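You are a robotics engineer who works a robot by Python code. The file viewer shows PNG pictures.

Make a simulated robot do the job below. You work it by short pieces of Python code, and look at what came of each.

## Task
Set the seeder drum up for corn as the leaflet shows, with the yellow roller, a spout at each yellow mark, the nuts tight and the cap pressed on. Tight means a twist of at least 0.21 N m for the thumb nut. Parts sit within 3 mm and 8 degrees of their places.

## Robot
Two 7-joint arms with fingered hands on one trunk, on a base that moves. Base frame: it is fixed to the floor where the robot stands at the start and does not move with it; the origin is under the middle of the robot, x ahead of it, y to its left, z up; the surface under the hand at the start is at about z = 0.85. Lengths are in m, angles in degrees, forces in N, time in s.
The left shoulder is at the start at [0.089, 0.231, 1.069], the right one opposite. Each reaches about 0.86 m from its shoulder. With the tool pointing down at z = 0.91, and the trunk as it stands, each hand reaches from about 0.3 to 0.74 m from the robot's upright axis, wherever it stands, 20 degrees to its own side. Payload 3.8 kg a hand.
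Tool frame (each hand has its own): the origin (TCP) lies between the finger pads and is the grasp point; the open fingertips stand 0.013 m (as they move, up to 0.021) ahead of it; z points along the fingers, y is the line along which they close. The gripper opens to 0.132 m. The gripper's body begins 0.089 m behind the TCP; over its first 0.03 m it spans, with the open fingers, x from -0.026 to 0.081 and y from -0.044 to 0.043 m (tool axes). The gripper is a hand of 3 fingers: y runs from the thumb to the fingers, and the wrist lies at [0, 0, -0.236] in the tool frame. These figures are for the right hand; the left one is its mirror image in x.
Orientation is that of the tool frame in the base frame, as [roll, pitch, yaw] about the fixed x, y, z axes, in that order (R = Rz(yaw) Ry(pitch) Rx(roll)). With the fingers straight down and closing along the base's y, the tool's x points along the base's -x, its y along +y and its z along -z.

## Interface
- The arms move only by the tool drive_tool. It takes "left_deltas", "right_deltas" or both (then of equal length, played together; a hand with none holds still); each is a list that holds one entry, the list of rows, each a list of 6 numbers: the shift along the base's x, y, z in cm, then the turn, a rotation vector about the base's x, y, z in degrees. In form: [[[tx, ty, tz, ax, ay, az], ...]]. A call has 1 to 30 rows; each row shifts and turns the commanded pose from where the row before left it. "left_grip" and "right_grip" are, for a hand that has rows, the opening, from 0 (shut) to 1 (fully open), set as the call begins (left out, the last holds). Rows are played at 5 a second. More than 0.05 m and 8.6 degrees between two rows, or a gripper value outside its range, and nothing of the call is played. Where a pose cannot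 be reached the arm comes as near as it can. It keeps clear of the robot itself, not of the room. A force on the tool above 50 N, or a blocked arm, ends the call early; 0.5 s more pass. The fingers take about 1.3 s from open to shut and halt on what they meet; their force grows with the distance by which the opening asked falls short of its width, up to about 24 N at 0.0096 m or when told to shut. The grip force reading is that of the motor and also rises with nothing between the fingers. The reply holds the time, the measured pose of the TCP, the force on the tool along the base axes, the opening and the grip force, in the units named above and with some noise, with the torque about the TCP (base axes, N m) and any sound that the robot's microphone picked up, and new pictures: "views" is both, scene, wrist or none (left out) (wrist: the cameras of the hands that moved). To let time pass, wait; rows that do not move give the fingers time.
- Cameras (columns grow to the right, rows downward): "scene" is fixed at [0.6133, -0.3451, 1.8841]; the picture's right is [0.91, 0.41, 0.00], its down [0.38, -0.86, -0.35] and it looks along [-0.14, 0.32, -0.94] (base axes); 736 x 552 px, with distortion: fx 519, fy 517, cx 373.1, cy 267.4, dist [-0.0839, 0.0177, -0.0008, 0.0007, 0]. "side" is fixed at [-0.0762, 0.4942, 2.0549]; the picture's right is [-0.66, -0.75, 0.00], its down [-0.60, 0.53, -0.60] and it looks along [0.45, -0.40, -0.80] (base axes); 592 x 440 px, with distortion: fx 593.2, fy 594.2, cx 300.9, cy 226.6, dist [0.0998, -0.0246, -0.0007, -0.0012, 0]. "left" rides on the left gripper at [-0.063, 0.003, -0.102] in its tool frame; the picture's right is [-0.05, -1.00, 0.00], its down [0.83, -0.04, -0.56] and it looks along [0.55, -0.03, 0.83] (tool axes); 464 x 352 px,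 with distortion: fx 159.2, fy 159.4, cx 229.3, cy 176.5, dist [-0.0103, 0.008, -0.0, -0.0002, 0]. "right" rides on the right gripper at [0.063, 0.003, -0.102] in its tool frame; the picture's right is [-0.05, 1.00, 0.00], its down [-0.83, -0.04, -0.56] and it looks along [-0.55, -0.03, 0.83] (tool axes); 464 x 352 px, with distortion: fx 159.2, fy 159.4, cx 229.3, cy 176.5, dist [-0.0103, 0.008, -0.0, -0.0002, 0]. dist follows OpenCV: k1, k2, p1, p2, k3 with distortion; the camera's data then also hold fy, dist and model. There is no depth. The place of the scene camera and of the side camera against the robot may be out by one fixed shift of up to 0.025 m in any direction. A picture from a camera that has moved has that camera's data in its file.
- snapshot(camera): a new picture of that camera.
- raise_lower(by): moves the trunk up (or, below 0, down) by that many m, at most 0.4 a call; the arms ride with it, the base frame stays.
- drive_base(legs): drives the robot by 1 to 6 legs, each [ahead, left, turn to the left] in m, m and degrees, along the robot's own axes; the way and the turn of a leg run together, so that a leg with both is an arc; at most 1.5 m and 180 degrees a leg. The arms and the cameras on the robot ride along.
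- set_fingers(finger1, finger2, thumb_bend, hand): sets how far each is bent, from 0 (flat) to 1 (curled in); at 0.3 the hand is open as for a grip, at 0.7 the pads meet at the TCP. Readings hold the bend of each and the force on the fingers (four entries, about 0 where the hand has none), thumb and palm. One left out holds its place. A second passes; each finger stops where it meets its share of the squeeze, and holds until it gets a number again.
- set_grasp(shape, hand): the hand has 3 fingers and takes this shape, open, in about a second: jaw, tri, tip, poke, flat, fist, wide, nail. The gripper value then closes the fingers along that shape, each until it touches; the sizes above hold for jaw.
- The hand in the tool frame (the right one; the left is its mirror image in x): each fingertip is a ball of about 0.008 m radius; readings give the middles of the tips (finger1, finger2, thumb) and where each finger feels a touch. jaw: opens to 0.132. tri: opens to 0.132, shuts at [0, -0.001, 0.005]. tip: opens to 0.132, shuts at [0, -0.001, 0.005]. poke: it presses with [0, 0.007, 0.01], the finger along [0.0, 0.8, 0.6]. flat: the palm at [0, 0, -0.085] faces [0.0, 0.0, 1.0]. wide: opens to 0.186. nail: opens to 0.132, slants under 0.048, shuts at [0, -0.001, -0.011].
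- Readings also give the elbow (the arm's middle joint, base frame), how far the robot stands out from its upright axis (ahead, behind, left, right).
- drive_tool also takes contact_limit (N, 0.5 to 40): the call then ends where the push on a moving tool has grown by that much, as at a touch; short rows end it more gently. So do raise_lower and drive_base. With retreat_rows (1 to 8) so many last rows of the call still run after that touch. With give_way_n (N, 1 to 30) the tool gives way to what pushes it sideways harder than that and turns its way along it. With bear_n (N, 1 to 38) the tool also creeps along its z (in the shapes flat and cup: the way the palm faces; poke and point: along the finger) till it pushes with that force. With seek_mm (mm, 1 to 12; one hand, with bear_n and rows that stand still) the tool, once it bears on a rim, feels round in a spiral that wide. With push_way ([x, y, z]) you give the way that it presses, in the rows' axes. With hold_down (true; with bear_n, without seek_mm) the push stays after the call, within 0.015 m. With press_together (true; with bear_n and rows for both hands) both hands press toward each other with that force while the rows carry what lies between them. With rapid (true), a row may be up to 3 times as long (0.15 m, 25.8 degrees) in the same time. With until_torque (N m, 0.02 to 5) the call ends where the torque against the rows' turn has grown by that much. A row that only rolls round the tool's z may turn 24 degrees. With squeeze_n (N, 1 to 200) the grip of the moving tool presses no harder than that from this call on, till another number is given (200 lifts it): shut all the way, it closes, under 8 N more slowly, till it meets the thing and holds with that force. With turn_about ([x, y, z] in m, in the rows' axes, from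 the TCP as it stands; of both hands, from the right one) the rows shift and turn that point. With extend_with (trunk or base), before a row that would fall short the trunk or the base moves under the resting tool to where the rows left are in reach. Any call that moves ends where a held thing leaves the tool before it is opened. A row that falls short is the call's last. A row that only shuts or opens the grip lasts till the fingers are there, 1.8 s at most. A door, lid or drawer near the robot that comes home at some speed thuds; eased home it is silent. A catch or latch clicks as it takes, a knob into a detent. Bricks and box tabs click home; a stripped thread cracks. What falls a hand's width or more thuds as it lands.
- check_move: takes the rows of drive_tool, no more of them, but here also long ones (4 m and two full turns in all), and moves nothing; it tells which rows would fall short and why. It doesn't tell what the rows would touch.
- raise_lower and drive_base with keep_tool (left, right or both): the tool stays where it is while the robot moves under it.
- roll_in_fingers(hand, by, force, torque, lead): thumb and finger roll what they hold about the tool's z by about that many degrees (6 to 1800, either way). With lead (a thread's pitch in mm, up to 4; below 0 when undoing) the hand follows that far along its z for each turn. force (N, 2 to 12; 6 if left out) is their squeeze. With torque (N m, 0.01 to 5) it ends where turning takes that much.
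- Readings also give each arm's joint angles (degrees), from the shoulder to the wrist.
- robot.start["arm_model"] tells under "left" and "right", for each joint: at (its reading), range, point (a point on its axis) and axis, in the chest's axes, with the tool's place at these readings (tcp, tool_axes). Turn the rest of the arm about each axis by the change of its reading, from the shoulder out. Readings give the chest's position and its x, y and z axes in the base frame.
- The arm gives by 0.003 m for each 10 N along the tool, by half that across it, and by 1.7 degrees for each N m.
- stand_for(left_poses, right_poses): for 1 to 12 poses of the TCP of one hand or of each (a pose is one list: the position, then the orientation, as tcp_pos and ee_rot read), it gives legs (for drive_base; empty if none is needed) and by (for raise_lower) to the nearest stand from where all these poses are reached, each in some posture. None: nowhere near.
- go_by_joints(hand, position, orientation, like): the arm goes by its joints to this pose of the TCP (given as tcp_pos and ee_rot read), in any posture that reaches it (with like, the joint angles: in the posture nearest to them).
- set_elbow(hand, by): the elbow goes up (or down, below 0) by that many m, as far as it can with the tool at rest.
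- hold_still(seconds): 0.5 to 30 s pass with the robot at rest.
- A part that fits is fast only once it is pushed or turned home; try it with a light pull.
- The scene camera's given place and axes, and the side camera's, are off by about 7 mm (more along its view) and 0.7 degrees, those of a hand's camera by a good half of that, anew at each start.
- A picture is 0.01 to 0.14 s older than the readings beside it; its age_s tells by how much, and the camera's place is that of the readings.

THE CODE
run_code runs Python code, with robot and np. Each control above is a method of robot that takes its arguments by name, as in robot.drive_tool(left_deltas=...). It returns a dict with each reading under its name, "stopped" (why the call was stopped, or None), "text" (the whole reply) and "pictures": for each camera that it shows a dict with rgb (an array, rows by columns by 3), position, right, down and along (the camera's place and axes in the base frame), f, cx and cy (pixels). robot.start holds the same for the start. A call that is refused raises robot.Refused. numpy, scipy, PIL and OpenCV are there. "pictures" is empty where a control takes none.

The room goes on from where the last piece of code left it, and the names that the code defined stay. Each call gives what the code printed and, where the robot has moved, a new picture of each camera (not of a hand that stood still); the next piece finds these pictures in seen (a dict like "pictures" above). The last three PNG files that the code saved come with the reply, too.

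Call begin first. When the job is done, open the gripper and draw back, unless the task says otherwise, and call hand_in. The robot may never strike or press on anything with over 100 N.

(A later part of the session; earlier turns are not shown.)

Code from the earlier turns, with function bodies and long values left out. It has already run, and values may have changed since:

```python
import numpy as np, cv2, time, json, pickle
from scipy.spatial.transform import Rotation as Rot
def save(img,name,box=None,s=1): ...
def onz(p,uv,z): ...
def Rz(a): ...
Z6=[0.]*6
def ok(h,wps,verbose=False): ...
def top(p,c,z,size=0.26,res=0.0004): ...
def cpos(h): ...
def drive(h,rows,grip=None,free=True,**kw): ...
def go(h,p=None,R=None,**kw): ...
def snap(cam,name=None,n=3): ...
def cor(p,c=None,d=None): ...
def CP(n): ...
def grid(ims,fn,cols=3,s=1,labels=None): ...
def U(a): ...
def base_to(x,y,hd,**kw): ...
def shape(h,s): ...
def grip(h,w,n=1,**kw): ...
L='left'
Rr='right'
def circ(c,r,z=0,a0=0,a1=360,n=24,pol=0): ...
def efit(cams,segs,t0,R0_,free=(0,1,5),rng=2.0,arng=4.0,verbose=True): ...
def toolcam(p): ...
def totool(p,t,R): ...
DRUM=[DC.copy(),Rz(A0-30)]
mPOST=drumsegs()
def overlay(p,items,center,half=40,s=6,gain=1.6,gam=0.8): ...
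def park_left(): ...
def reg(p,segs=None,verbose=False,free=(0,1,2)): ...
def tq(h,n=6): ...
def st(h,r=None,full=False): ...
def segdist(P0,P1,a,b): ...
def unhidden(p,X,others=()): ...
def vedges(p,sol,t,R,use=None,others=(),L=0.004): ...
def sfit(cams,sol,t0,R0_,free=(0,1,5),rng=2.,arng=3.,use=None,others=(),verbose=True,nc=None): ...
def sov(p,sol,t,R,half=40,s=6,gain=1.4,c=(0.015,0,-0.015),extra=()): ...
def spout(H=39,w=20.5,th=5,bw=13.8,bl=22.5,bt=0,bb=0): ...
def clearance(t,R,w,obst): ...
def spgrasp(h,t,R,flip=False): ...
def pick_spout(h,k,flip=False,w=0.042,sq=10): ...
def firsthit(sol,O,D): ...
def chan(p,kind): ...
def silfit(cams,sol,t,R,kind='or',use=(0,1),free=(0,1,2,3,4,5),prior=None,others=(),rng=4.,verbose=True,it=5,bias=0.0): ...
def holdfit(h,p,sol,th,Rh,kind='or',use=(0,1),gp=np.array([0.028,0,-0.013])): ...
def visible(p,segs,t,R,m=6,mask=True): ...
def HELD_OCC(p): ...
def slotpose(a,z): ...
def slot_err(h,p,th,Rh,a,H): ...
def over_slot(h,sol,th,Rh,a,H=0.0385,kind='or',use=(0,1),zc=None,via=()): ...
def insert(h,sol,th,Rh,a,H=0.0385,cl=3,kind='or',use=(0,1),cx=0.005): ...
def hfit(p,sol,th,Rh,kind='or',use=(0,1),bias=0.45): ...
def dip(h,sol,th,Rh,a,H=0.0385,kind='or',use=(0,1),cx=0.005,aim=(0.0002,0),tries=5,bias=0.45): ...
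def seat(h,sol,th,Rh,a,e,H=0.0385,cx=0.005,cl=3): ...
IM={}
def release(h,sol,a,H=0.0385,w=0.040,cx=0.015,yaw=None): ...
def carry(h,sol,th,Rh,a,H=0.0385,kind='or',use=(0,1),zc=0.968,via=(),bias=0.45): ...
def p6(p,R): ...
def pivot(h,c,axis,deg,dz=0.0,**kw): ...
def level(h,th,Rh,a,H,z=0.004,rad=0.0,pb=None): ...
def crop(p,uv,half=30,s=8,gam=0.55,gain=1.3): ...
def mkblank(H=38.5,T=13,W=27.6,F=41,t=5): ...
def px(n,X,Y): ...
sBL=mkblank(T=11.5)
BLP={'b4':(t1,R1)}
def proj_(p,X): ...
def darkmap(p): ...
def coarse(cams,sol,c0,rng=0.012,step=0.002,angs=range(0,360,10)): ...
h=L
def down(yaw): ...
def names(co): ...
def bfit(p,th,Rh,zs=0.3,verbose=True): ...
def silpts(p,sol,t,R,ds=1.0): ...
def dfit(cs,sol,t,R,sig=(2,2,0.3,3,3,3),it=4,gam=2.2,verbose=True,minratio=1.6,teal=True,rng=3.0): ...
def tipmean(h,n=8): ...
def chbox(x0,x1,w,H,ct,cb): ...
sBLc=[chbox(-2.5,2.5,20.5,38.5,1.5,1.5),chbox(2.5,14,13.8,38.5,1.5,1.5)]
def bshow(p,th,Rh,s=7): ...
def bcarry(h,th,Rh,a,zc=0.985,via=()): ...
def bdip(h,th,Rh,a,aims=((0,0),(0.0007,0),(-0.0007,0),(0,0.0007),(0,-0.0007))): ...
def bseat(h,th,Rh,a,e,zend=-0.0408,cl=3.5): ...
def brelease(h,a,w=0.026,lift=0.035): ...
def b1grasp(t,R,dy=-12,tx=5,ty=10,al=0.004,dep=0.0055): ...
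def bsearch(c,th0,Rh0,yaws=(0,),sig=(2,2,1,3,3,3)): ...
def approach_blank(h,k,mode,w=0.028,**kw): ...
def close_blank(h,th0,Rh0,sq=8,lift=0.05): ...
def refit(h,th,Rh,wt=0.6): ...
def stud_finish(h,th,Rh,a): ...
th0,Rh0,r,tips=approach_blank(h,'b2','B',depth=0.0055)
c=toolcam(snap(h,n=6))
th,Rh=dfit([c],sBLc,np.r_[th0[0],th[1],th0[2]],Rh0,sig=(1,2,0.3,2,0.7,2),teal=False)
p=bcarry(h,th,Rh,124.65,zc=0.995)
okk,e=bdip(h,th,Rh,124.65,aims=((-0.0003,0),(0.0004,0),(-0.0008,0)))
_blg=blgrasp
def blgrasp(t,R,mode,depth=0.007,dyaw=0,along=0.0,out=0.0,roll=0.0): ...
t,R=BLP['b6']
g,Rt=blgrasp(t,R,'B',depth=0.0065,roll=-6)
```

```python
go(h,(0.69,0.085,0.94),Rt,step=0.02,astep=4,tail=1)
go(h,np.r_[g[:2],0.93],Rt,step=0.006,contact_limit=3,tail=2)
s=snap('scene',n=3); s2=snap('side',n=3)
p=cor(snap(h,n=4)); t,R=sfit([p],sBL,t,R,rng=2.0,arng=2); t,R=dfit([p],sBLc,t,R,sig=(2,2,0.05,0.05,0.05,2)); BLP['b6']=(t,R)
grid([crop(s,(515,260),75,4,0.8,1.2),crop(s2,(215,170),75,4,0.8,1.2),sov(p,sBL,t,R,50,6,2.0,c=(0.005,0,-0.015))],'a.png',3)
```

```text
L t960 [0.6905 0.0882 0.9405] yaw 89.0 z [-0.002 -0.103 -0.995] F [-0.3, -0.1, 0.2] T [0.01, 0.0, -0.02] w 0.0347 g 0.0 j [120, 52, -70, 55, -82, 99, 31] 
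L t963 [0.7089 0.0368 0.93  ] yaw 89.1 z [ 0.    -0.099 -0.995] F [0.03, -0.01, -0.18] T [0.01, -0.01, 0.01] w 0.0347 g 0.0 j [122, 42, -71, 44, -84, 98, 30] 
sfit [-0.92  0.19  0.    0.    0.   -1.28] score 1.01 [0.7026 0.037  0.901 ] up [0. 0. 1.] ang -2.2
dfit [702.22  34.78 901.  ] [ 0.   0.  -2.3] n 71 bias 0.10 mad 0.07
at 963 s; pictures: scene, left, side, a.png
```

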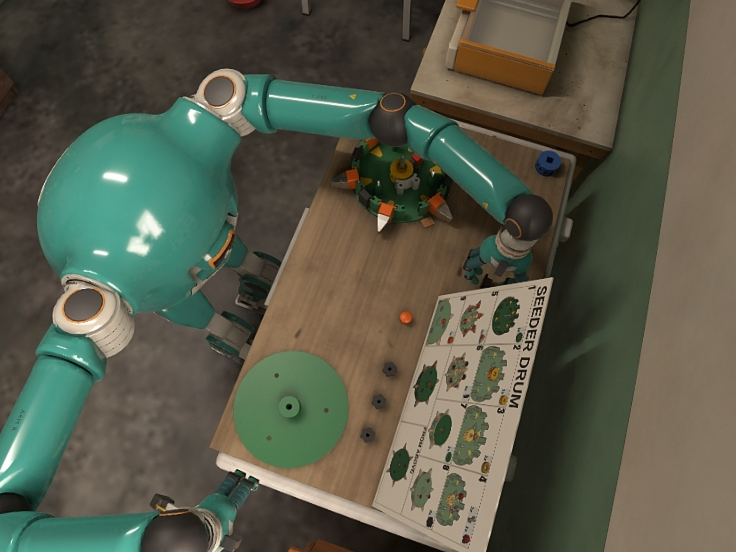

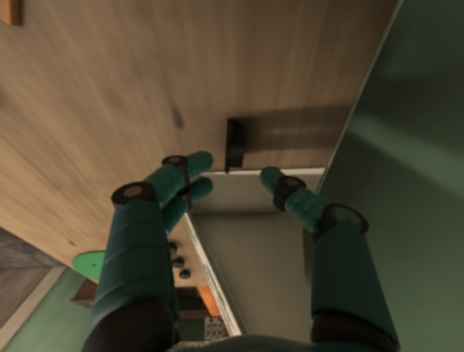

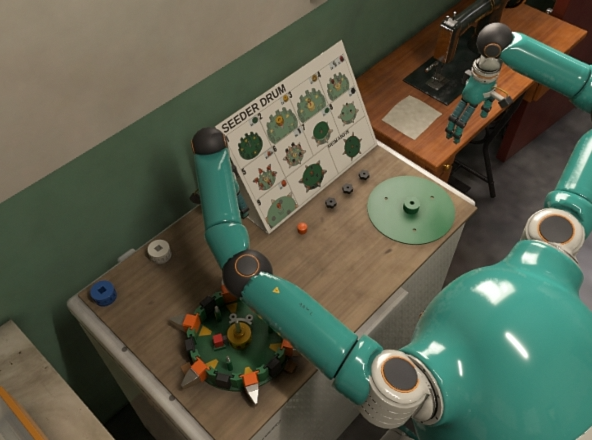

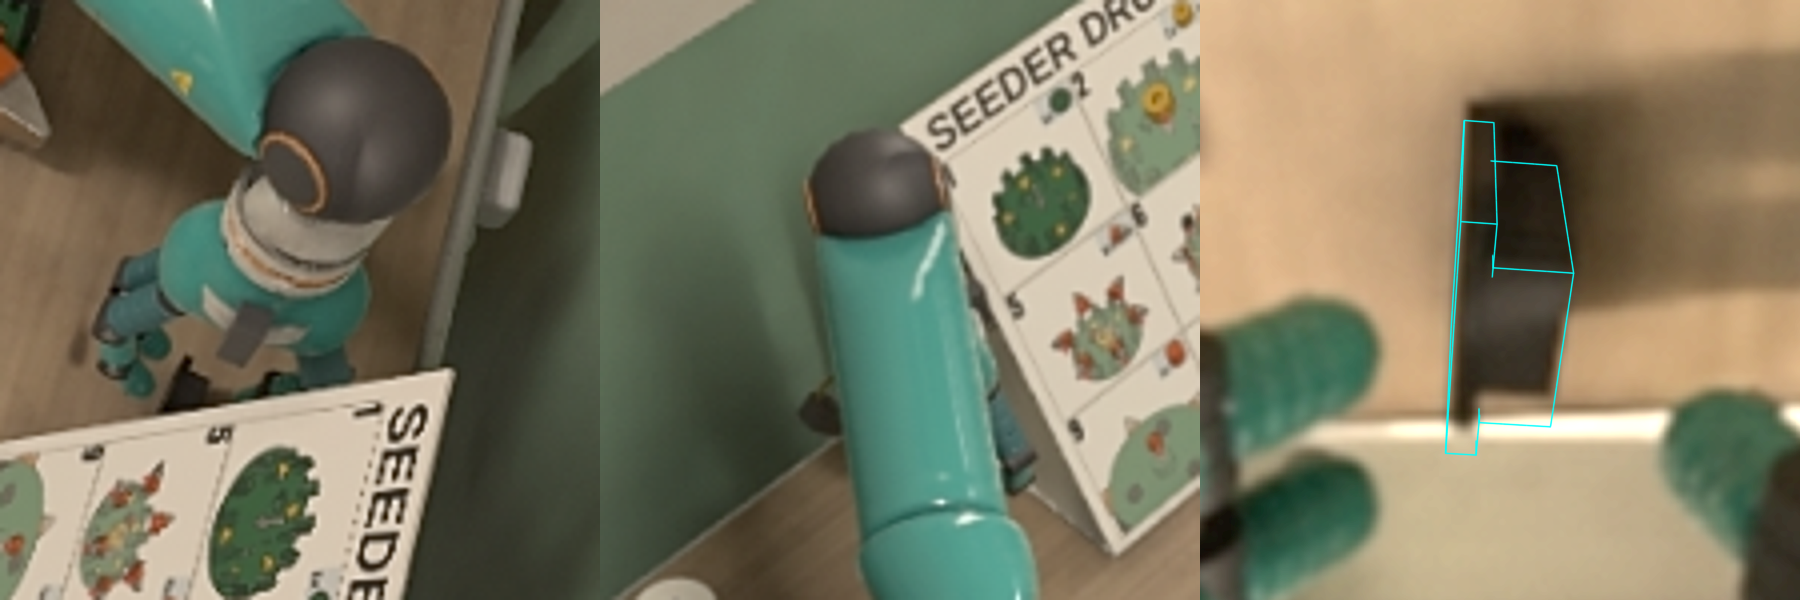

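```python
t,R=dfit([p],sBLc,t+[0,0.0045,0],R,sig=(2,2,0.05,0.05,0.05,2),rng=2.0); BLP['b6']=(t,R)
save(sov(p,sBL,t,R,50,6,2.0,c=(0.005,0,-0.015)),'b.png')
th0,Rh0,r,tips=approach_blank(h,'b6','B',depth=0.0065,roll=-6)
```

```text
dfit [702.41  39.19 901.  ] [ 0.   0.  -2.4] n 71 bias 0.15 mad 0.06
sfit [ 0.63 -1.68  0.    0.    0.    0.35] score 1.06 [0.703  0.0375 0.901 ] up [ 0. -0.  1.] ang -2.0
dfit [702.73  36.72 901.  ] [ 0.   0.  -2.3] n 81 bias 0.20 mad 0.13
L t967 [0.7078 0.0375 0.8993] yaw 87.8 z [-0.    -0.101 -0.995] F [0.0, 0.03, -0.51] T [-0.01, -0.03, 0.0] w 0.0291 g 0.1 j [119, 43, -71, 47, -84, 95, 29] 
dfit [702.07  38.42 901.01] [ 0.   0.  -2.1] n 94 bias 0.29 mad 0.06
before [-0.6  6.  -1.6] [-174.2   -0.1  -90.1]
tips in blank frame [[-16.0, 9.7, -8.0], [-16.2, -13.3, -4.5], [29.4, -1.7, -5.0]]
at 967 s; pictures: scene, left, side, b.png, a.png
```

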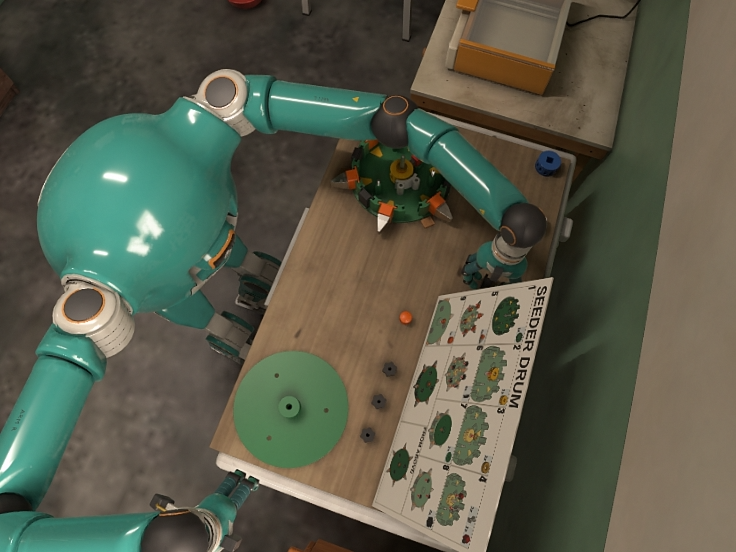

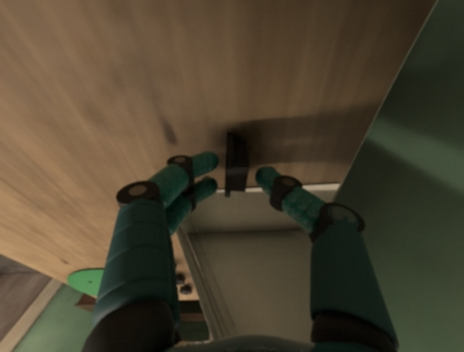

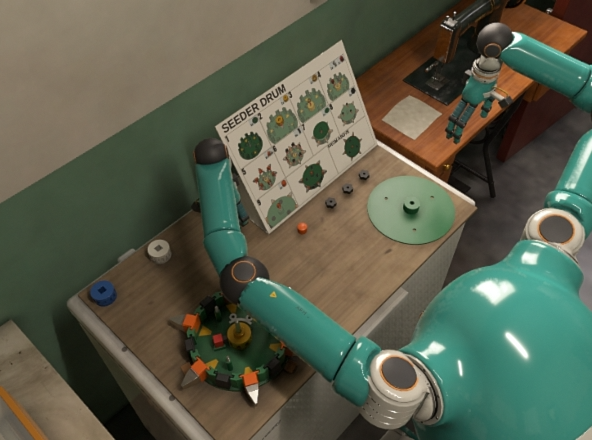

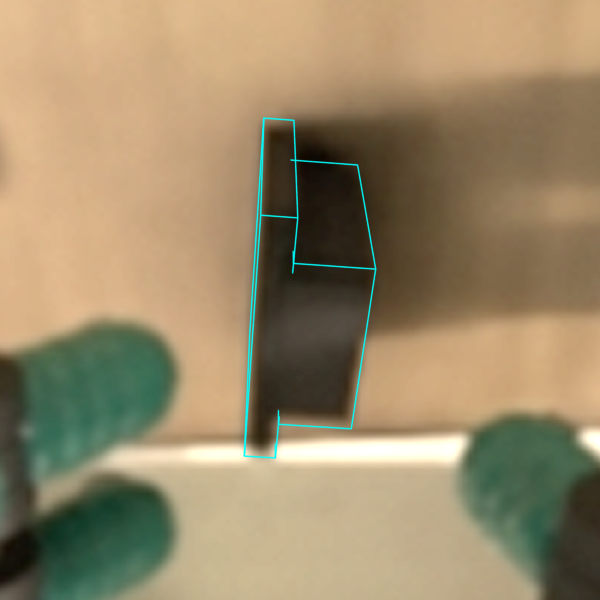

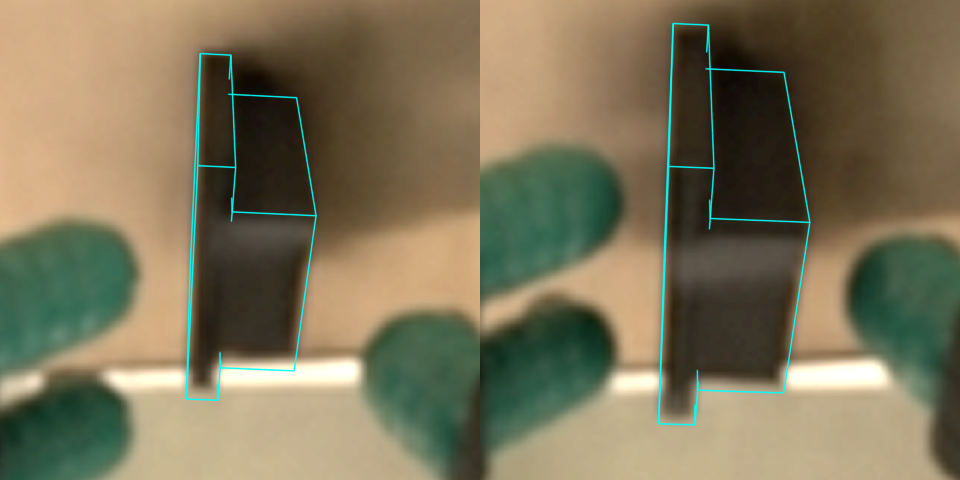

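```python
go(h,cpos(h)+[0,0.0007,-0.0012],step=0.002,tail=2,contact_limit=2.5,quiet=True)
p=cor(snap(h,n=4)); t,R=dfit([p],sBLc,*BLP['b6'],sig=(2,2,0.05,0.05,0.05,2),rng=2.0); th0,Rh0=totool(p,t,R); print(th0*1e3)
grip(h,0.020); grip(h,0,squeeze_n=3); drive(h,[Z6]*2); grip(h,0,squeeze_n=8); drive(h,[Z6]*2)
go(h,cpos(h)+[0,0,0.012],step=0.004,quiet=True)
go(h,cpos(h)+[-0.02,0.05,0.02],step=0.012,quiet=True)
go(h,(0.64,0.10,0.975),step=0.012,tail=3); st(h,full=True)
c=toolcam(snap(h,n=6)); t_,R_=sfit([c],sBL,th0,Rh0,free=(0,1),rng=0.7,arng=1); th,Rh=dfit([c],sBLc,t_,Rh0,sig=(1,2,0.3,2,0.7,2),teal=False); save(sov(c,sBL,th,Rh,36,7,2.0,c=(0.005,0,-0.015)),'b.png')
p=bcarry(h,th,Rh,304.65,zc=0.98)
t2,R2=dfit([toolcam(p)],sBLc,th,Rh,sig=(2,2,0.3,2,1,2),teal=False,minratio=1.3)
```

```text
dfit [702.48  38.3  901.01] [ 0.   0.  -2.5] n 85 bias 0.25 mad 0.07
[ 0.0557  5.8828 -3.2785]
L t976 [0.6384 0.0995 0.9741] yaw 87.9 z [-0.007 -0.106 -0.994] F [0.12, 0.0, -0.28] T [-0.01, 0.01, -0.01] w 0.0143 g 8.1 j [120, 62, -66, 72, -78, 102, 38] 
L t976 [0.6384 0.0995 0.9741] yaw 87.9 z [-0.007 -0.106 -0.994] F [0.12, 0.0, -0.28] T [-0.01, 0.01, -0.01] w 0.0143 g 8.1 j [120, 62, -66, 72, -78, 102, 38] 
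   el [0.4001, 0.2824, 1.1251] tips [[-0.012, 0.0145, 0.004], [0.0117, 0.0139, 0.005], [-0.0003, -0.0145, 0.0039]] ff [3.1, 3.3, 0.0, 0.0, 6.4, 0.0] bend [0.66, 0.66, 0.66]
   >> left_touch: [[-0.0119, 0.0075, 0.005], [0.0105, 0.0088, 0.0048], [-0.0004, -0.0082, 0.0034]]
sfit [ 0.91 -0.99  0.    0.    0.    0.  ] score 1.12 [ 0.001   0.005  -0.0032] up [ 0.102 -0.003 -0.995] ang -89.7
dfit [ 0.2   5.12 -3.28] [-173.7    0.5  -89.7] n 94 bias 0.21 mad 0.14
L t980 [0.5117 0.1283 0.9601] yaw 34.8 z [-0.098 -0.058 -0.994] F [0.03, 0.52, -0.4] T [-0.01, 0.01, -0.01] w 0.0143 g 8.1 j [114, 78, -62, 103, -70, 103, 0] 
slot err rad,tan,z mm [ 0.51 -0.09 14.58] rot [-0.2  0.  -0. ] reg [ 0.4 -0.  -0.9]
slot err rad,tan,z mm [-0.04  0.53  4.9 ] rot [-0.2  0.  -0. ] reg [ 0.6  0.1 -0.5]
dfit [ 0.52  5.01 -3.39] [-172.9    0.2  -89.6] n 91 bias 0.27 mad 0.16
at 982 s; pictures: scene, left, side, b.png, a.png
```

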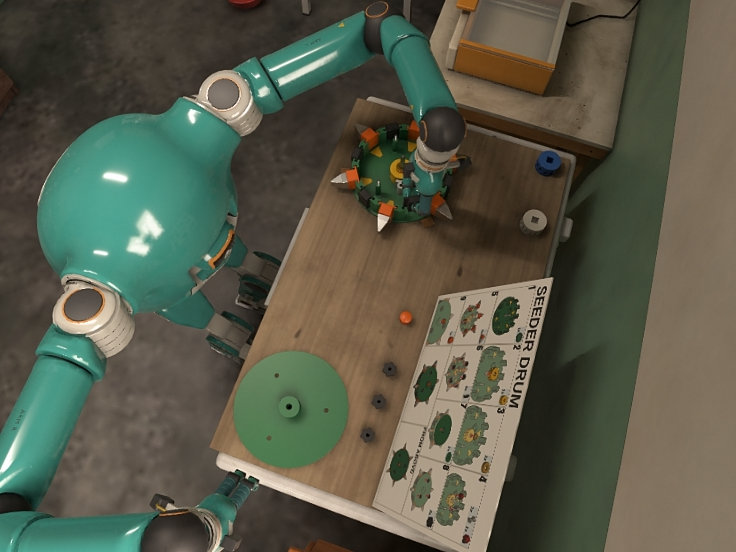

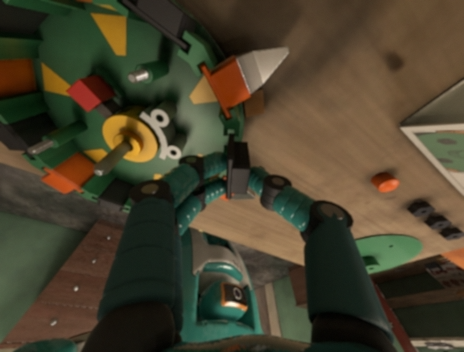

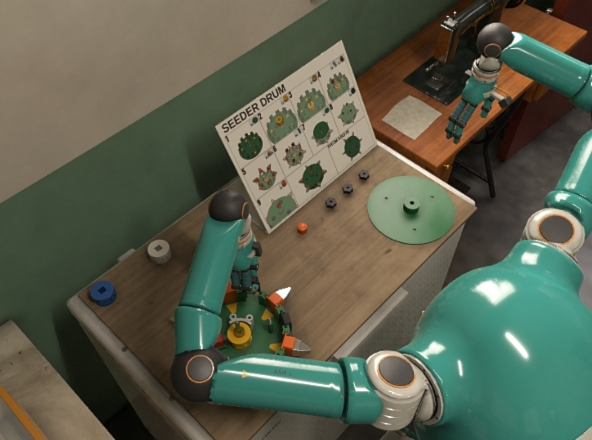

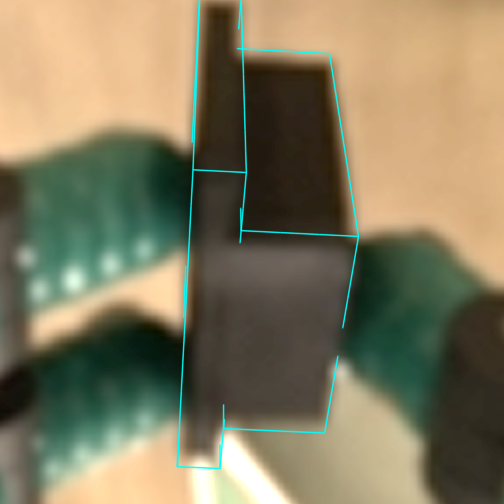

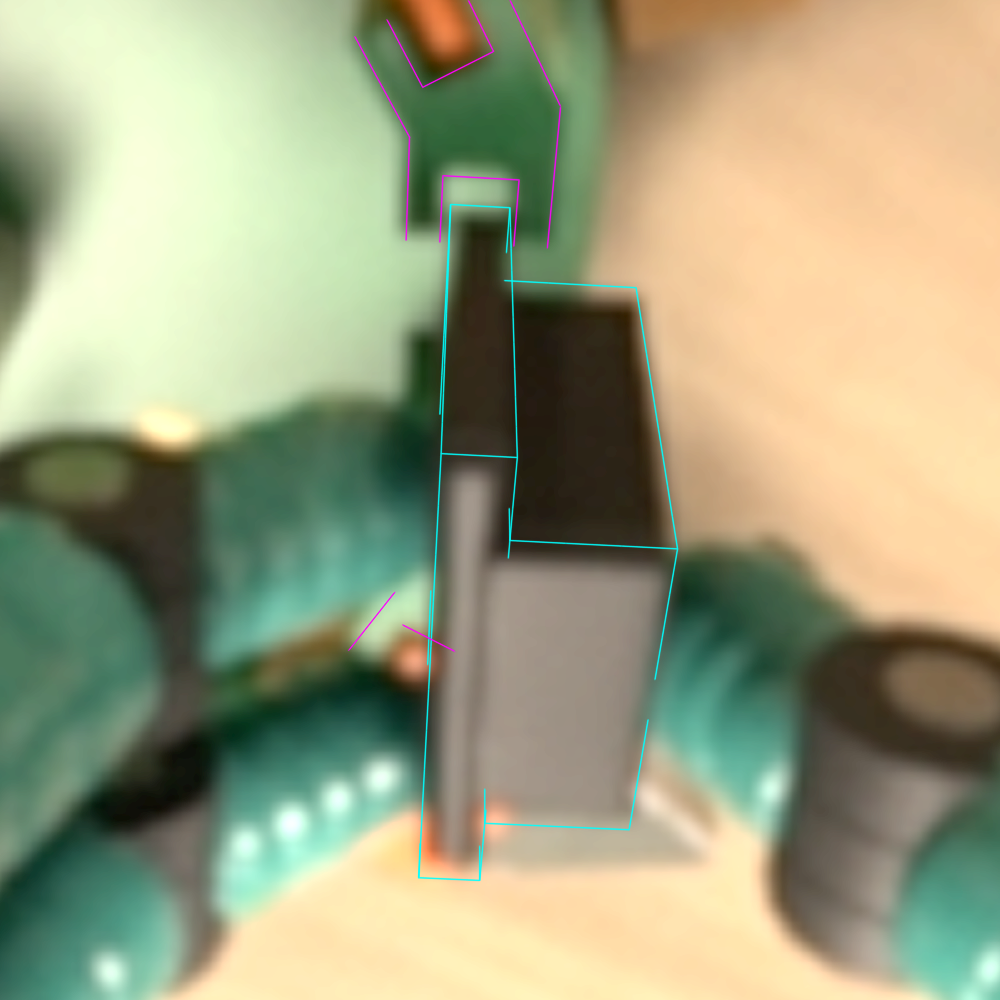

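```python
okk,e=bdip(h,th,Rh,304.65,aims=((-0.0003,0),(0.0004,0),(-0.0008,0))); print(okk)
if okk and stud_finish(h,th,Rh,304.65):
    go(h,np.r_[cpos(h)[:2],0.99],down(35),step=0.015,quiet=True); grip(h,0.12)
    ims=[]
    for i,(pp,yw) in enumerate([((0.385,0.21,1.0),0),((0.45,0.14,1.0),90)]):
        go(h,pp,down(yw),step=0.02,astep=8,tail=2); q=reg(snap(h,'V%d'%i,n=6)); ims.append(top(q,DRUM[0][:2],0.909,size=0.34,res=0.0004))
    grid(ims,'a.png',2)
else: save(IM['dip'],'c.png')
```

```text
slot err rad,tan,z mm [-0.06  0.52  4.9 ] rot [-0.2  0.  -0. ] reg [ 0.6  0.1 -0.5]
slot err rad,tan,z mm [ 0.91 -0.48  2.51] rot [-0.2  0.  -0.1] reg [ 1.  -0.3 -0.4]
slot err rad,tan,z mm [-0.09 -0.02  2.5 ] rot [-0.1 -0.   0. ] reg [ 0.2 -0.   0.5]
L t986 [0.5109 0.1298 0.9378] yaw 34.7 z [-0.097 -0.059 -0.994] F [-0.18, -1.61, 0.13] T [-0.03, 0.01, -0.02] w 0.0142 g 7.6 j [111, 79, -62, 105, -71, 101, 0] 
dfit [-0.05  4.31 -4.92] [-173.2   -0.4  -89.6] n 80 bias 0.09 mad 0.09
 dip: slot err rad,tan,z mm [-0.97 -0.15 -7.93] rot [-0.2 -0.1 -0.1] reg [-0.2  0.  -0.2]
True
L t988 [0.5124 0.1292 0.9256] yaw 34.6 z [-0.098 -0.057 -0.994] F [-0.9, -1.4, -1.1] T [-0.04, 0.03, -0.02] w 0.0131 g 8.0 j [110, 79, -62, 106, -72, 99, 0] STOP: stopped in row 8 (left hand): the force on the tool changed by as much as was asked; the commanded pose now li
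stopped in row 8 (left hand): the force on the tool changed by as much as was asked; the commanded pose now lies on the row's line, as far along as the tool got
slot err rad,tan,z mm [ -0.58   0.29 -20.25] rot [-0.2  0.  -0.2] reg [-0.6  0.4 -0.8]
L t990 [0.5103 0.1299 0.9275] yaw 34.8 z [-0.098 -0.058 -0.994] F [0.17, -0.61, -0.32] T [0.01, -0.02, 0.02] w 0.0192 g 0.1 j [110, 79, -62, 106, -72, 100, 0] 
[]
L t998 [0.3841 0.2092 0.9992] yaw -0.1 z [-0.    -0.005 -1.   ] F [-0.44, 0.08, -0.06] T [0.01, -0.04, 0.02] w 0.1192 g 0.1 j [109, 108, -49, 128, -59, 103, -36] 
L t1000 [0.4506 0.1399 1.0003] yaw 90.2 z [-0.005  0.002 -1.   ] F [0.41, 0.1, -0.22] T [0.01, 0.03, -0.03] w 0.1192 g 0.1 j [119, 87, -59, 118, -65, 105, 64]
at 1000 s; pictures: scene, left, side, r.png, a.png
```

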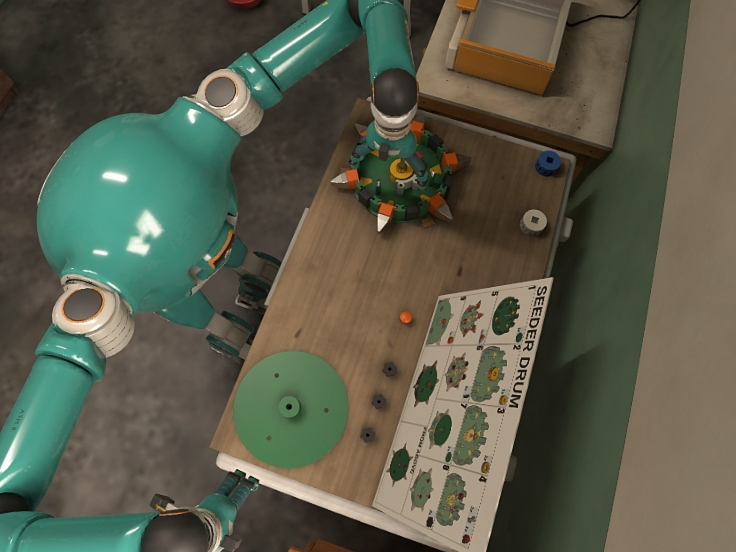

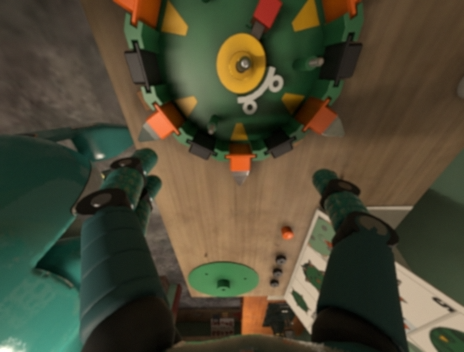

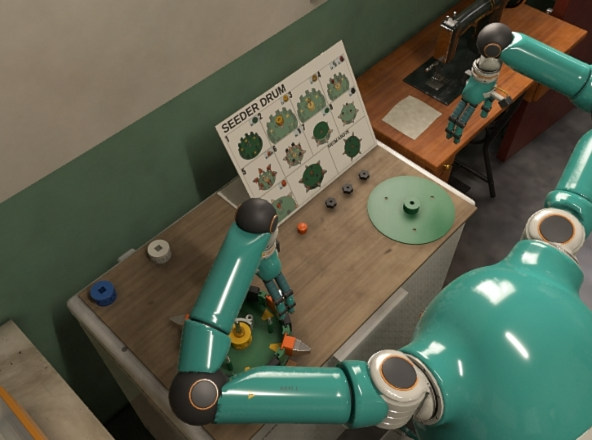

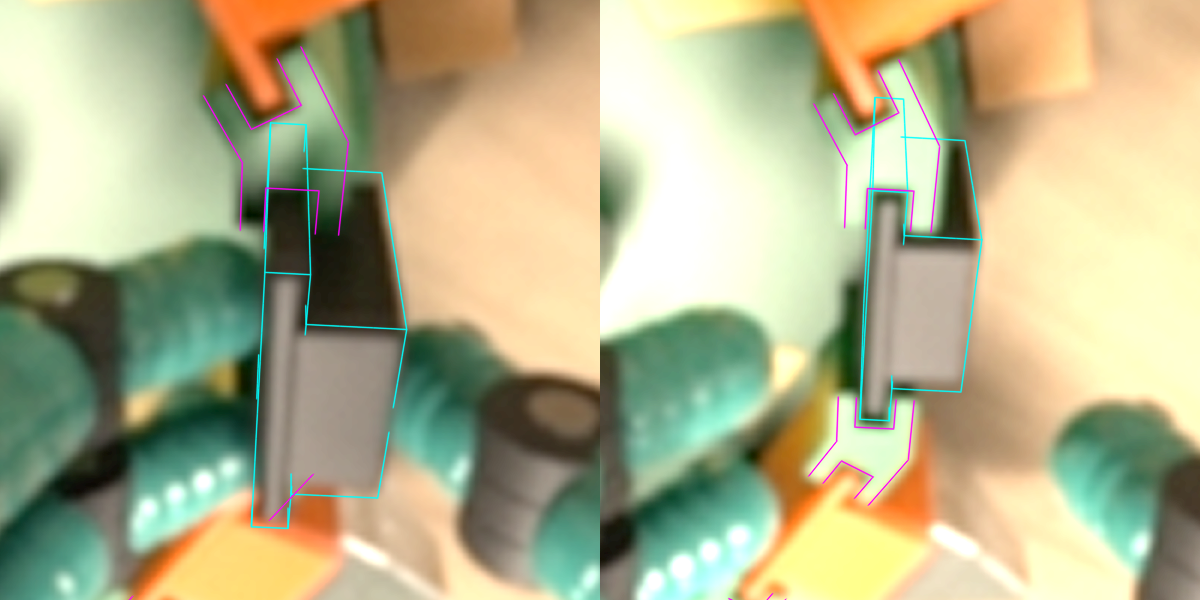

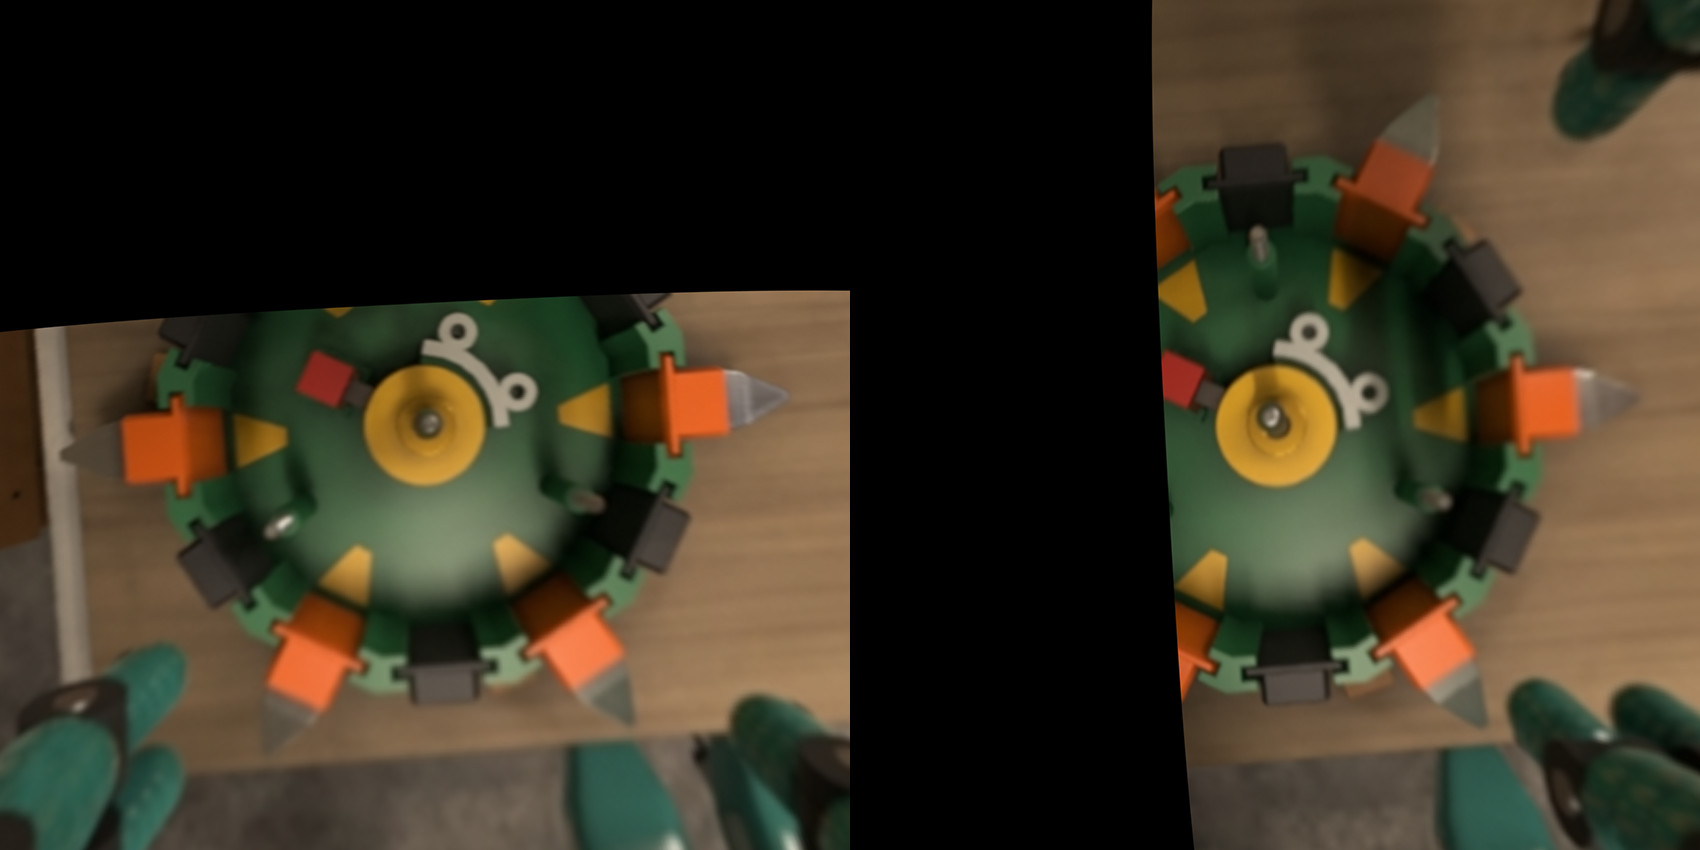

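```python
go(L,(0.50,0.22,1.03),down(80),step=0.025,quiet=True)
base_to(0.0,0.0,0)
park_left()
base_to(0.0,0.04,0)
h=Rr; st(h); shape(h,'jaw'); grip(h,0.10)
CV=np.array([0.4527,-0.3324,0.867])
ims=[]
for i,yw in enumerate([19.7-180+120,19.7-180+240]):
    go(h,np.r_[CV[:2]+U(yw)[:2]*0.0,0.975],down(yw),step=0.025,astep=8,tail=2); q=cor(snap(h,'W%d'%i,n=6)); ims.append(top(q,CV[:2],0.867,size=0.26,res=0.0003))
grid(ims,'a.png',2)
```

```text
[0.0048, 0.0013, -0.0] [0.0472, 0.0012, 1.0541] None
L t1004 [0.4697 0.3313 1.0303] yaw 80.1 z [-0.002  0.    -1.   ] F [-0.47, -0.18, 0.24] T [-0.02, 0.02, 0.0] w 0.1192 g 0.1 j [117, 90, -57, 102, -70, 112, 35] 
R t1004 [ 0.4354 -0.4133  1.0198] yaw 0.3 z [-0.003 -0.    -1.   ] F [0.0, -0.17, 0.1] T [-0.06, 0.02, -0.03] w 0.0964 g 0.1 j [120, 105, -67, 103, 111, -108, -60] 
L t1008 [0.4987 0.5205 1.1188] yaw 58.9 z [ 0.372  0.396 -0.839] F [-0.6, 0.3, 0.1] T [-0.02, 0.01, 0.0] w 0.1192 g 0.0 j [128, 105, -63, 99, -101, 108, -12] 
[-0.0035, 0.0408, 0.2] [0.0437, 0.0412, 1.0511] None
L t1009 [0.4939 0.5584 1.1196] yaw 58.8 z [ 0.373  0.396 -0.839] F [-0.21, -0.04, -0.04] T [0.01, -0.01, 0.0] w 0.1192 g 0.0 j [128, 105, -63, 99, -101, 108, -12] 
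R t1009 [ 0.4302 -0.3768  1.0193] yaw 0.3 z [-0.003 -0.    -1.   ] F [-0.15, 0.41, -0.01] T [0.0, 0.01, 0.01] w 0.0964 g 0.2 j [120, 105, -66, 103, 111, -108, -60] 
R t1009 [ 0.4302 -0.3768  1.0193] yaw 0.3 z [-0.003 -0.    -1.   ] F [-0.15, 0.41, -0.01] T [0.0, 0.01, 0.01] w 0.0964 g 0.2 j [120, 105, -66, 103, 111, -108, -60] 
R t1014 [ 0.4511 -0.3306  0.9749] yaw -40.4 z [ 0.001  0.001 -1.   ] F [0.77, 0.06, -0.2] T [-0.01, -0.01, 0.0] w 0.1 g 0.0 j [116, 100, -68, 107, 109, -101, -12] 
R t1018 [ 0.4543 -0.3338  0.9759] yaw 79.6 z [-0.004 -0.001 -1.   ] F [0.43, -0.13, -0.3] T [-0.03, 0.0, 0.0] w 0.1 g 0.1 j [116, 99, -67, 106, 109, -102, -133]
at 1018 s; pictures: scene, right, left, side, a.png
```

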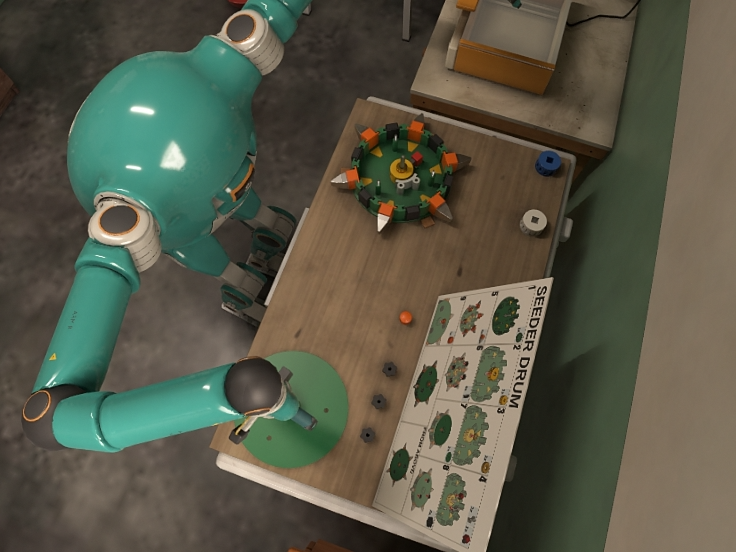

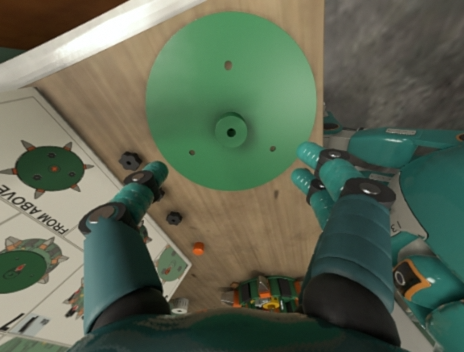

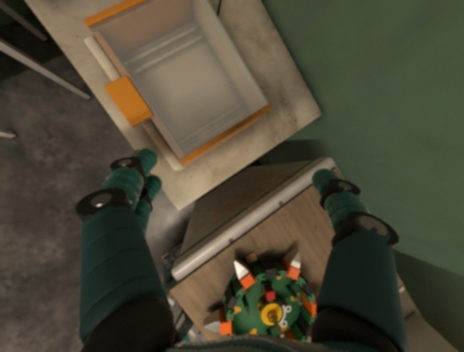

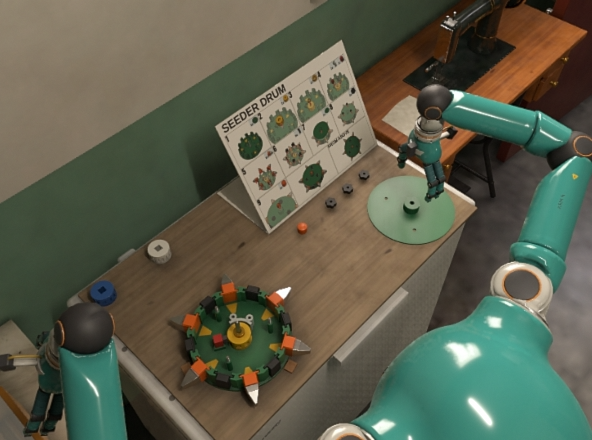

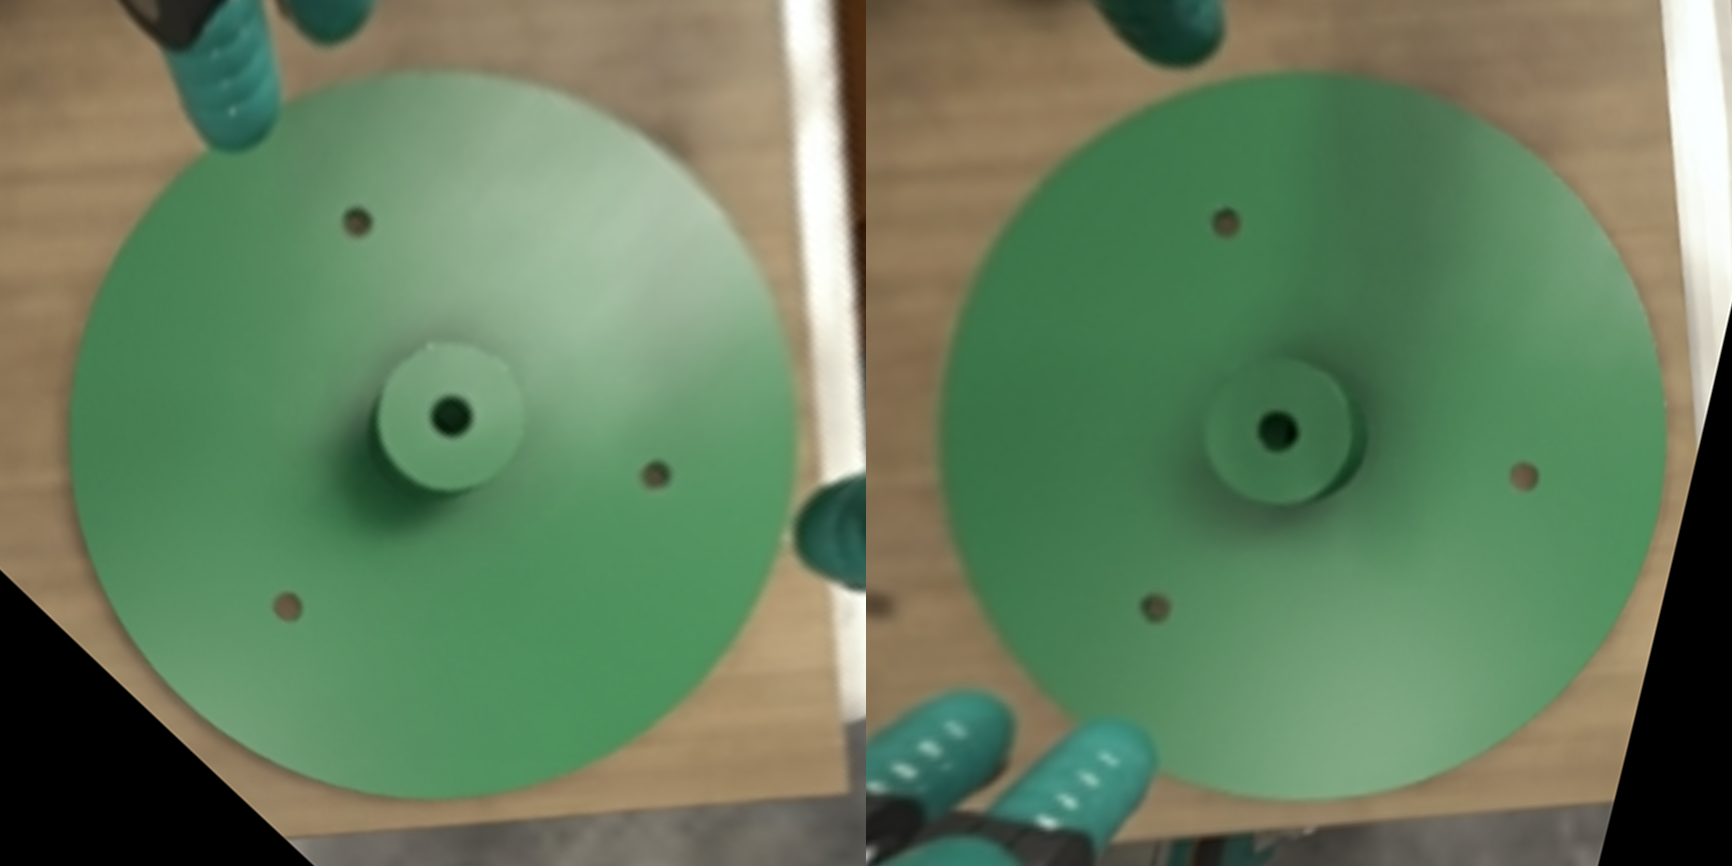

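```python
print(mPOST[0],circ((0,0),1.0,0,n=4)[0])
u_=1.0 if abs(np.linalg.norm(circ((0,0),1.0,0,n=4)[0][0])-1)<1e-6 else 1000.
def C_(c,r,z=0,**k): return circ((c[0]*u_,c[1]*u_),r*u_,z*u_,**k)
W=[cor(CP('W0')),cor(CP('W1'))]
def mcov(R_=0.109,rh=0.0045,zk=0.021,rk=0.019,rc=0.00575,rim=True):
    s_=C_((0,0),R_,0,n=48) if rim else []
    for a in (0,120,240): s_=s_+C_(U(a)*0.068,rh,0,n=10)
    return s_+C_((0,0),rk,zk,n=20)+C_((0,0),rc,zk,n=12)
for q in W:
    print([np.round(onz(q,uv,0.867),4) for uv in []],end='')
tC,RC=efit(W,mcov()[:78],CV,Rz(19.7),free=(0,1,2,5),rng=1.0,arng=0.5)
for zk in (0.019,0.021,0.023): efit(W,mcov(zk=zk)[78:],tC,RC,free=(0,1,2),rng=1.0)
grid([overlay(q,[(mcov(),tC,RC)],tC,100,4,1.2) for q in W],'a.png',2)
```

```text
(array([0.1043, 0.0279, 0.0397]), array([0.1043, 0.0151, 0.0397]), 0) (array([1., 0., 0.]), array([0., 1., 0.]), 0)
[][]fit d [-1.1  -0.29  0.62  0.    0.   -0.02] score 0.76 t [ 0.4518 -0.333   0.8676] ang 19.7
fit d [-0.11  0.45  0.81  0.    0.    0.  ] score 0.80 t [ 0.4515 -0.3327  0.8684] ang 19.7
fit d [-0.11  0.45 -1.2   0.    0.    0.  ] score 0.80 t [ 0.4515 -0.3327  0.8664] ang 19.7
fit d [-0.11  0.45 -3.19  0.    0.    0.  ] score 0.80 t [ 0.4515 -0.3327  0.8644] ang 19.7
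at 1018 s; pictures: a.png
```

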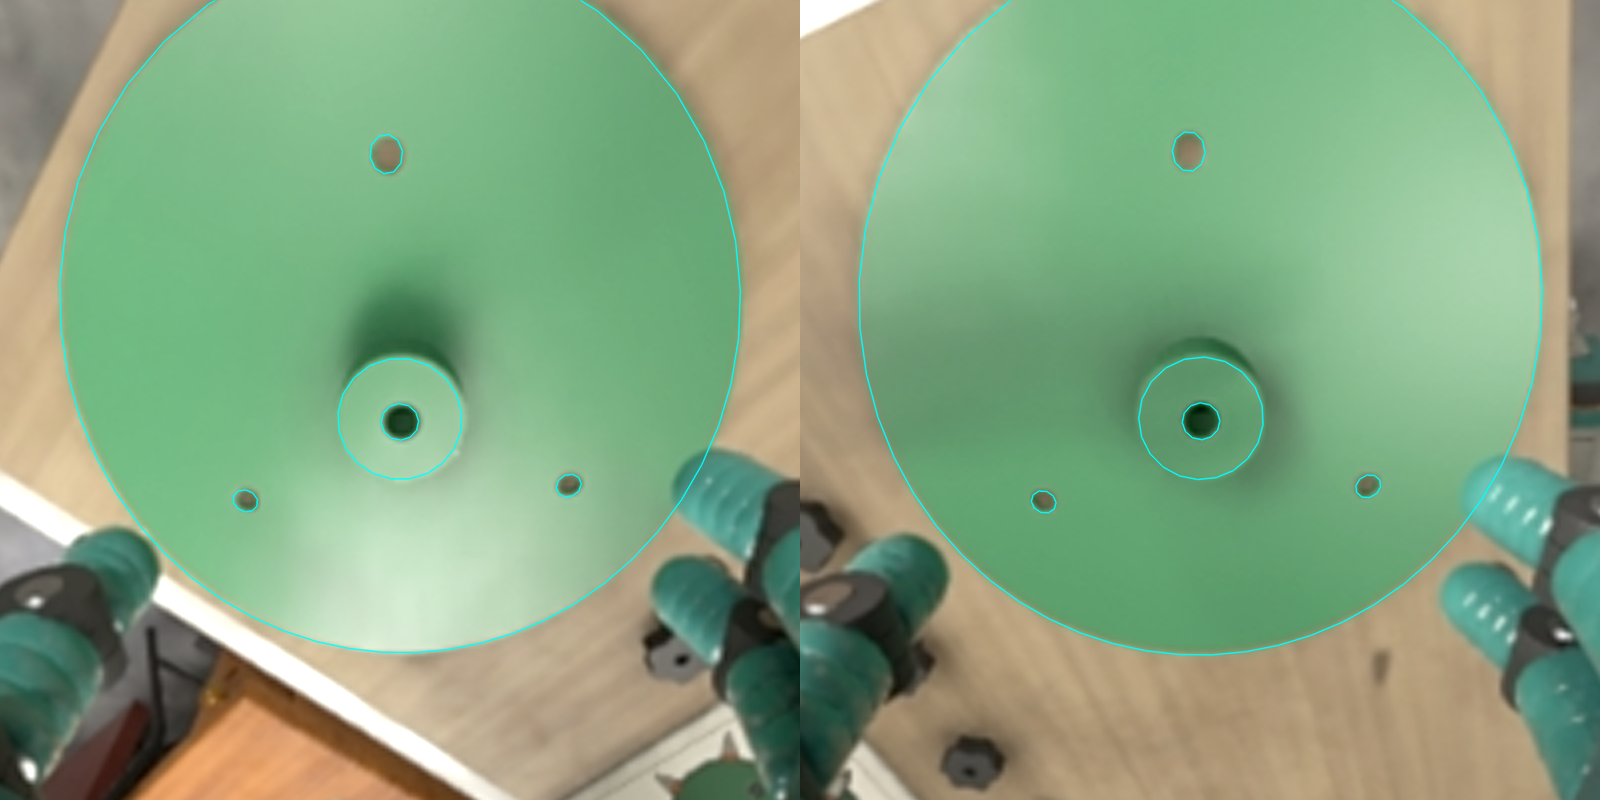

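```python
mCOV=mcov(zk=0.020,rk=0.020); tC=np.array([0.4517,-0.3329,0.8675]); RC=Rz(19.7)
Rt=down(-40.3); g=tC+[0,0,0.017]-Rt[:,1]*0.0009
go(h,np.r_[g[:2],0.96],down(20),step=0.02,astep=8,quiet=True)
go(h,np.r_[g[:2],0.93],Rt,step=0.02,astep=8,quiet=True); grip(h,0.056)
go(h,np.r_[g[:2],0.905],Rt,step=0.01,tail=2,quiet=True)
p=cor(snap(h,n=4)); t,R=efit([p],mCOV,tC,RC,free=(0,1,5),rng=1.0,arng=0.5)
g=t+[0,0,0.017]-Rt[:,1]*0.0009+(cpos(h)-p['T'][0])*[.7,.7,0]
r=go(h,g,Rt,step=0.004,contact_limit=3,tail=2)
p=cor(snap(h,n=4)); t,R=efit([p],mCOV,t,R,free=(0,1,5),rng=1.0,arng=0.5); th0,Rh0=totool(p,t,R); print(th0*1e3)
F0=tq(h)
grip(h,0.042); grip(h,0,squeeze_n=5); drive(h,[Z6]*2); grip(h,0,squeeze_n=18); drive(h,[Z6]*3); st(h,full=True)
go(h,cpos(h)+[0,0,0.015],step=0.003,tail=3); st(h,full=True); print(F0,tq(h))
c=toolcam(snap(h,n=5)); th,Rh=efit([c],mCOV,th0,Rh0,free=(0,1,2,3,4,5),rng=1.0,arng=0.7)
print(th*1e3,Rot.from_matrix(Rh).as_euler('xyz',degrees=True))
save(overlay(c,[(mCOV,th,Rh)],th+[0.02,0,0],150,3,1.2),'a.png')
```

```text
fit d [0.71 0.25 0.   0.   0.   0.05] score 0.70 t [ 0.4523 -0.3324  0.8675] ang 19.7
R t1026 [ 0.4507 -0.3337  0.8849] yaw -40.0 z [-0.003  0.002 -1.   ] F [0.08, 0.1, 0.32] T [0.02, -0.02, 0.01] w 0.0562 g 0.0 j [108, 101, -73, 113, 104, -87, -13] 
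fit d [-0.02  0.14  0.    0.    0.    0.07] score 0.68 t [ 0.4522 -0.3323  0.8675] ang 19.8
[ 0.0794  1.1058 17.266 ]
R t1033 [ 0.4507 -0.3339  0.8845] yaw -40.4 z [-0.003  0.002 -1.   ] F [-0.1, -0.72, -0.03] T [-0.01, 0.02, 0.04] w 0.0325 g 18.3 j [107, 101, -73, 113, 104, -87, -12] 
   el [0.1972, -0.4929, 1.1281] tips [[0.0117, 0.0234, 0.0055], [-0.0117, 0.0241, 0.0055], [-0.0007, -0.0238, 0.0038]] ff [8.1, 7.6, 0.1, 0.0, 16.1, 0.1] bend [0.61, 0.61, 0.6]
   >> right_touch: [[0.0094, 0.0187, 0.0054], [-0.0099, 0.0198, 0.004], [0.0001, -0.0177, 0.0042]]
R t1035 [ 0.4528 -0.3333  0.8991] yaw -40.5 z [-0.     0.002 -1.   ] F [0.07, -0.19, -2.03] T [-0.01, 0.04, -0.04] w 0.0325 g 18.0 j [109, 101, -72, 112, 105, -89, -12] 
R t1035 [ 0.4528 -0.3333  0.8991] yaw -40.5 z [-0.     0.002 -1.   ] F [0.07, -0.19, -2.03] T [-0.01, 0.04, -0.04] w 0.0325 g 18.0 j [109, 101, -72, 112, 105, -89, -12] 
   el [0.1986, -0.491, 1.1345] tips [[0.0117, 0.0234, 0.0055], [-0.0117, 0.0241, 0.0055], [-0.0007, -0.0238, 0.0038]] ff [8.2, 7.8, 0.1, 0.0, 15.8, 0.1] bend [0.61, 0.61, 0.6]
   >> right_touch: [[0.0095, 0.0189, 0.0052], [-0.0106, 0.0181, 0.0048], [0.0002, -0.0185, 0.0028]]
(array([-0.012, -0.013,  0.007]), array([-0.1, -0. ,  0.2])) (array([-0.005, -0.013,  0.015]), array([-0. , -0. , -2.2]))
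fit d [ 0.51  0.13  0.11 -0.05  0.13 -0.09] score 0.78 t [-0.0001  0.0016  0.0172] ang 120.3
[-0.0611  1.6119 17.1552] [179.7911  -0.064  120.2777]
at 1038 s; pictures: scene, right, side, a.png
```

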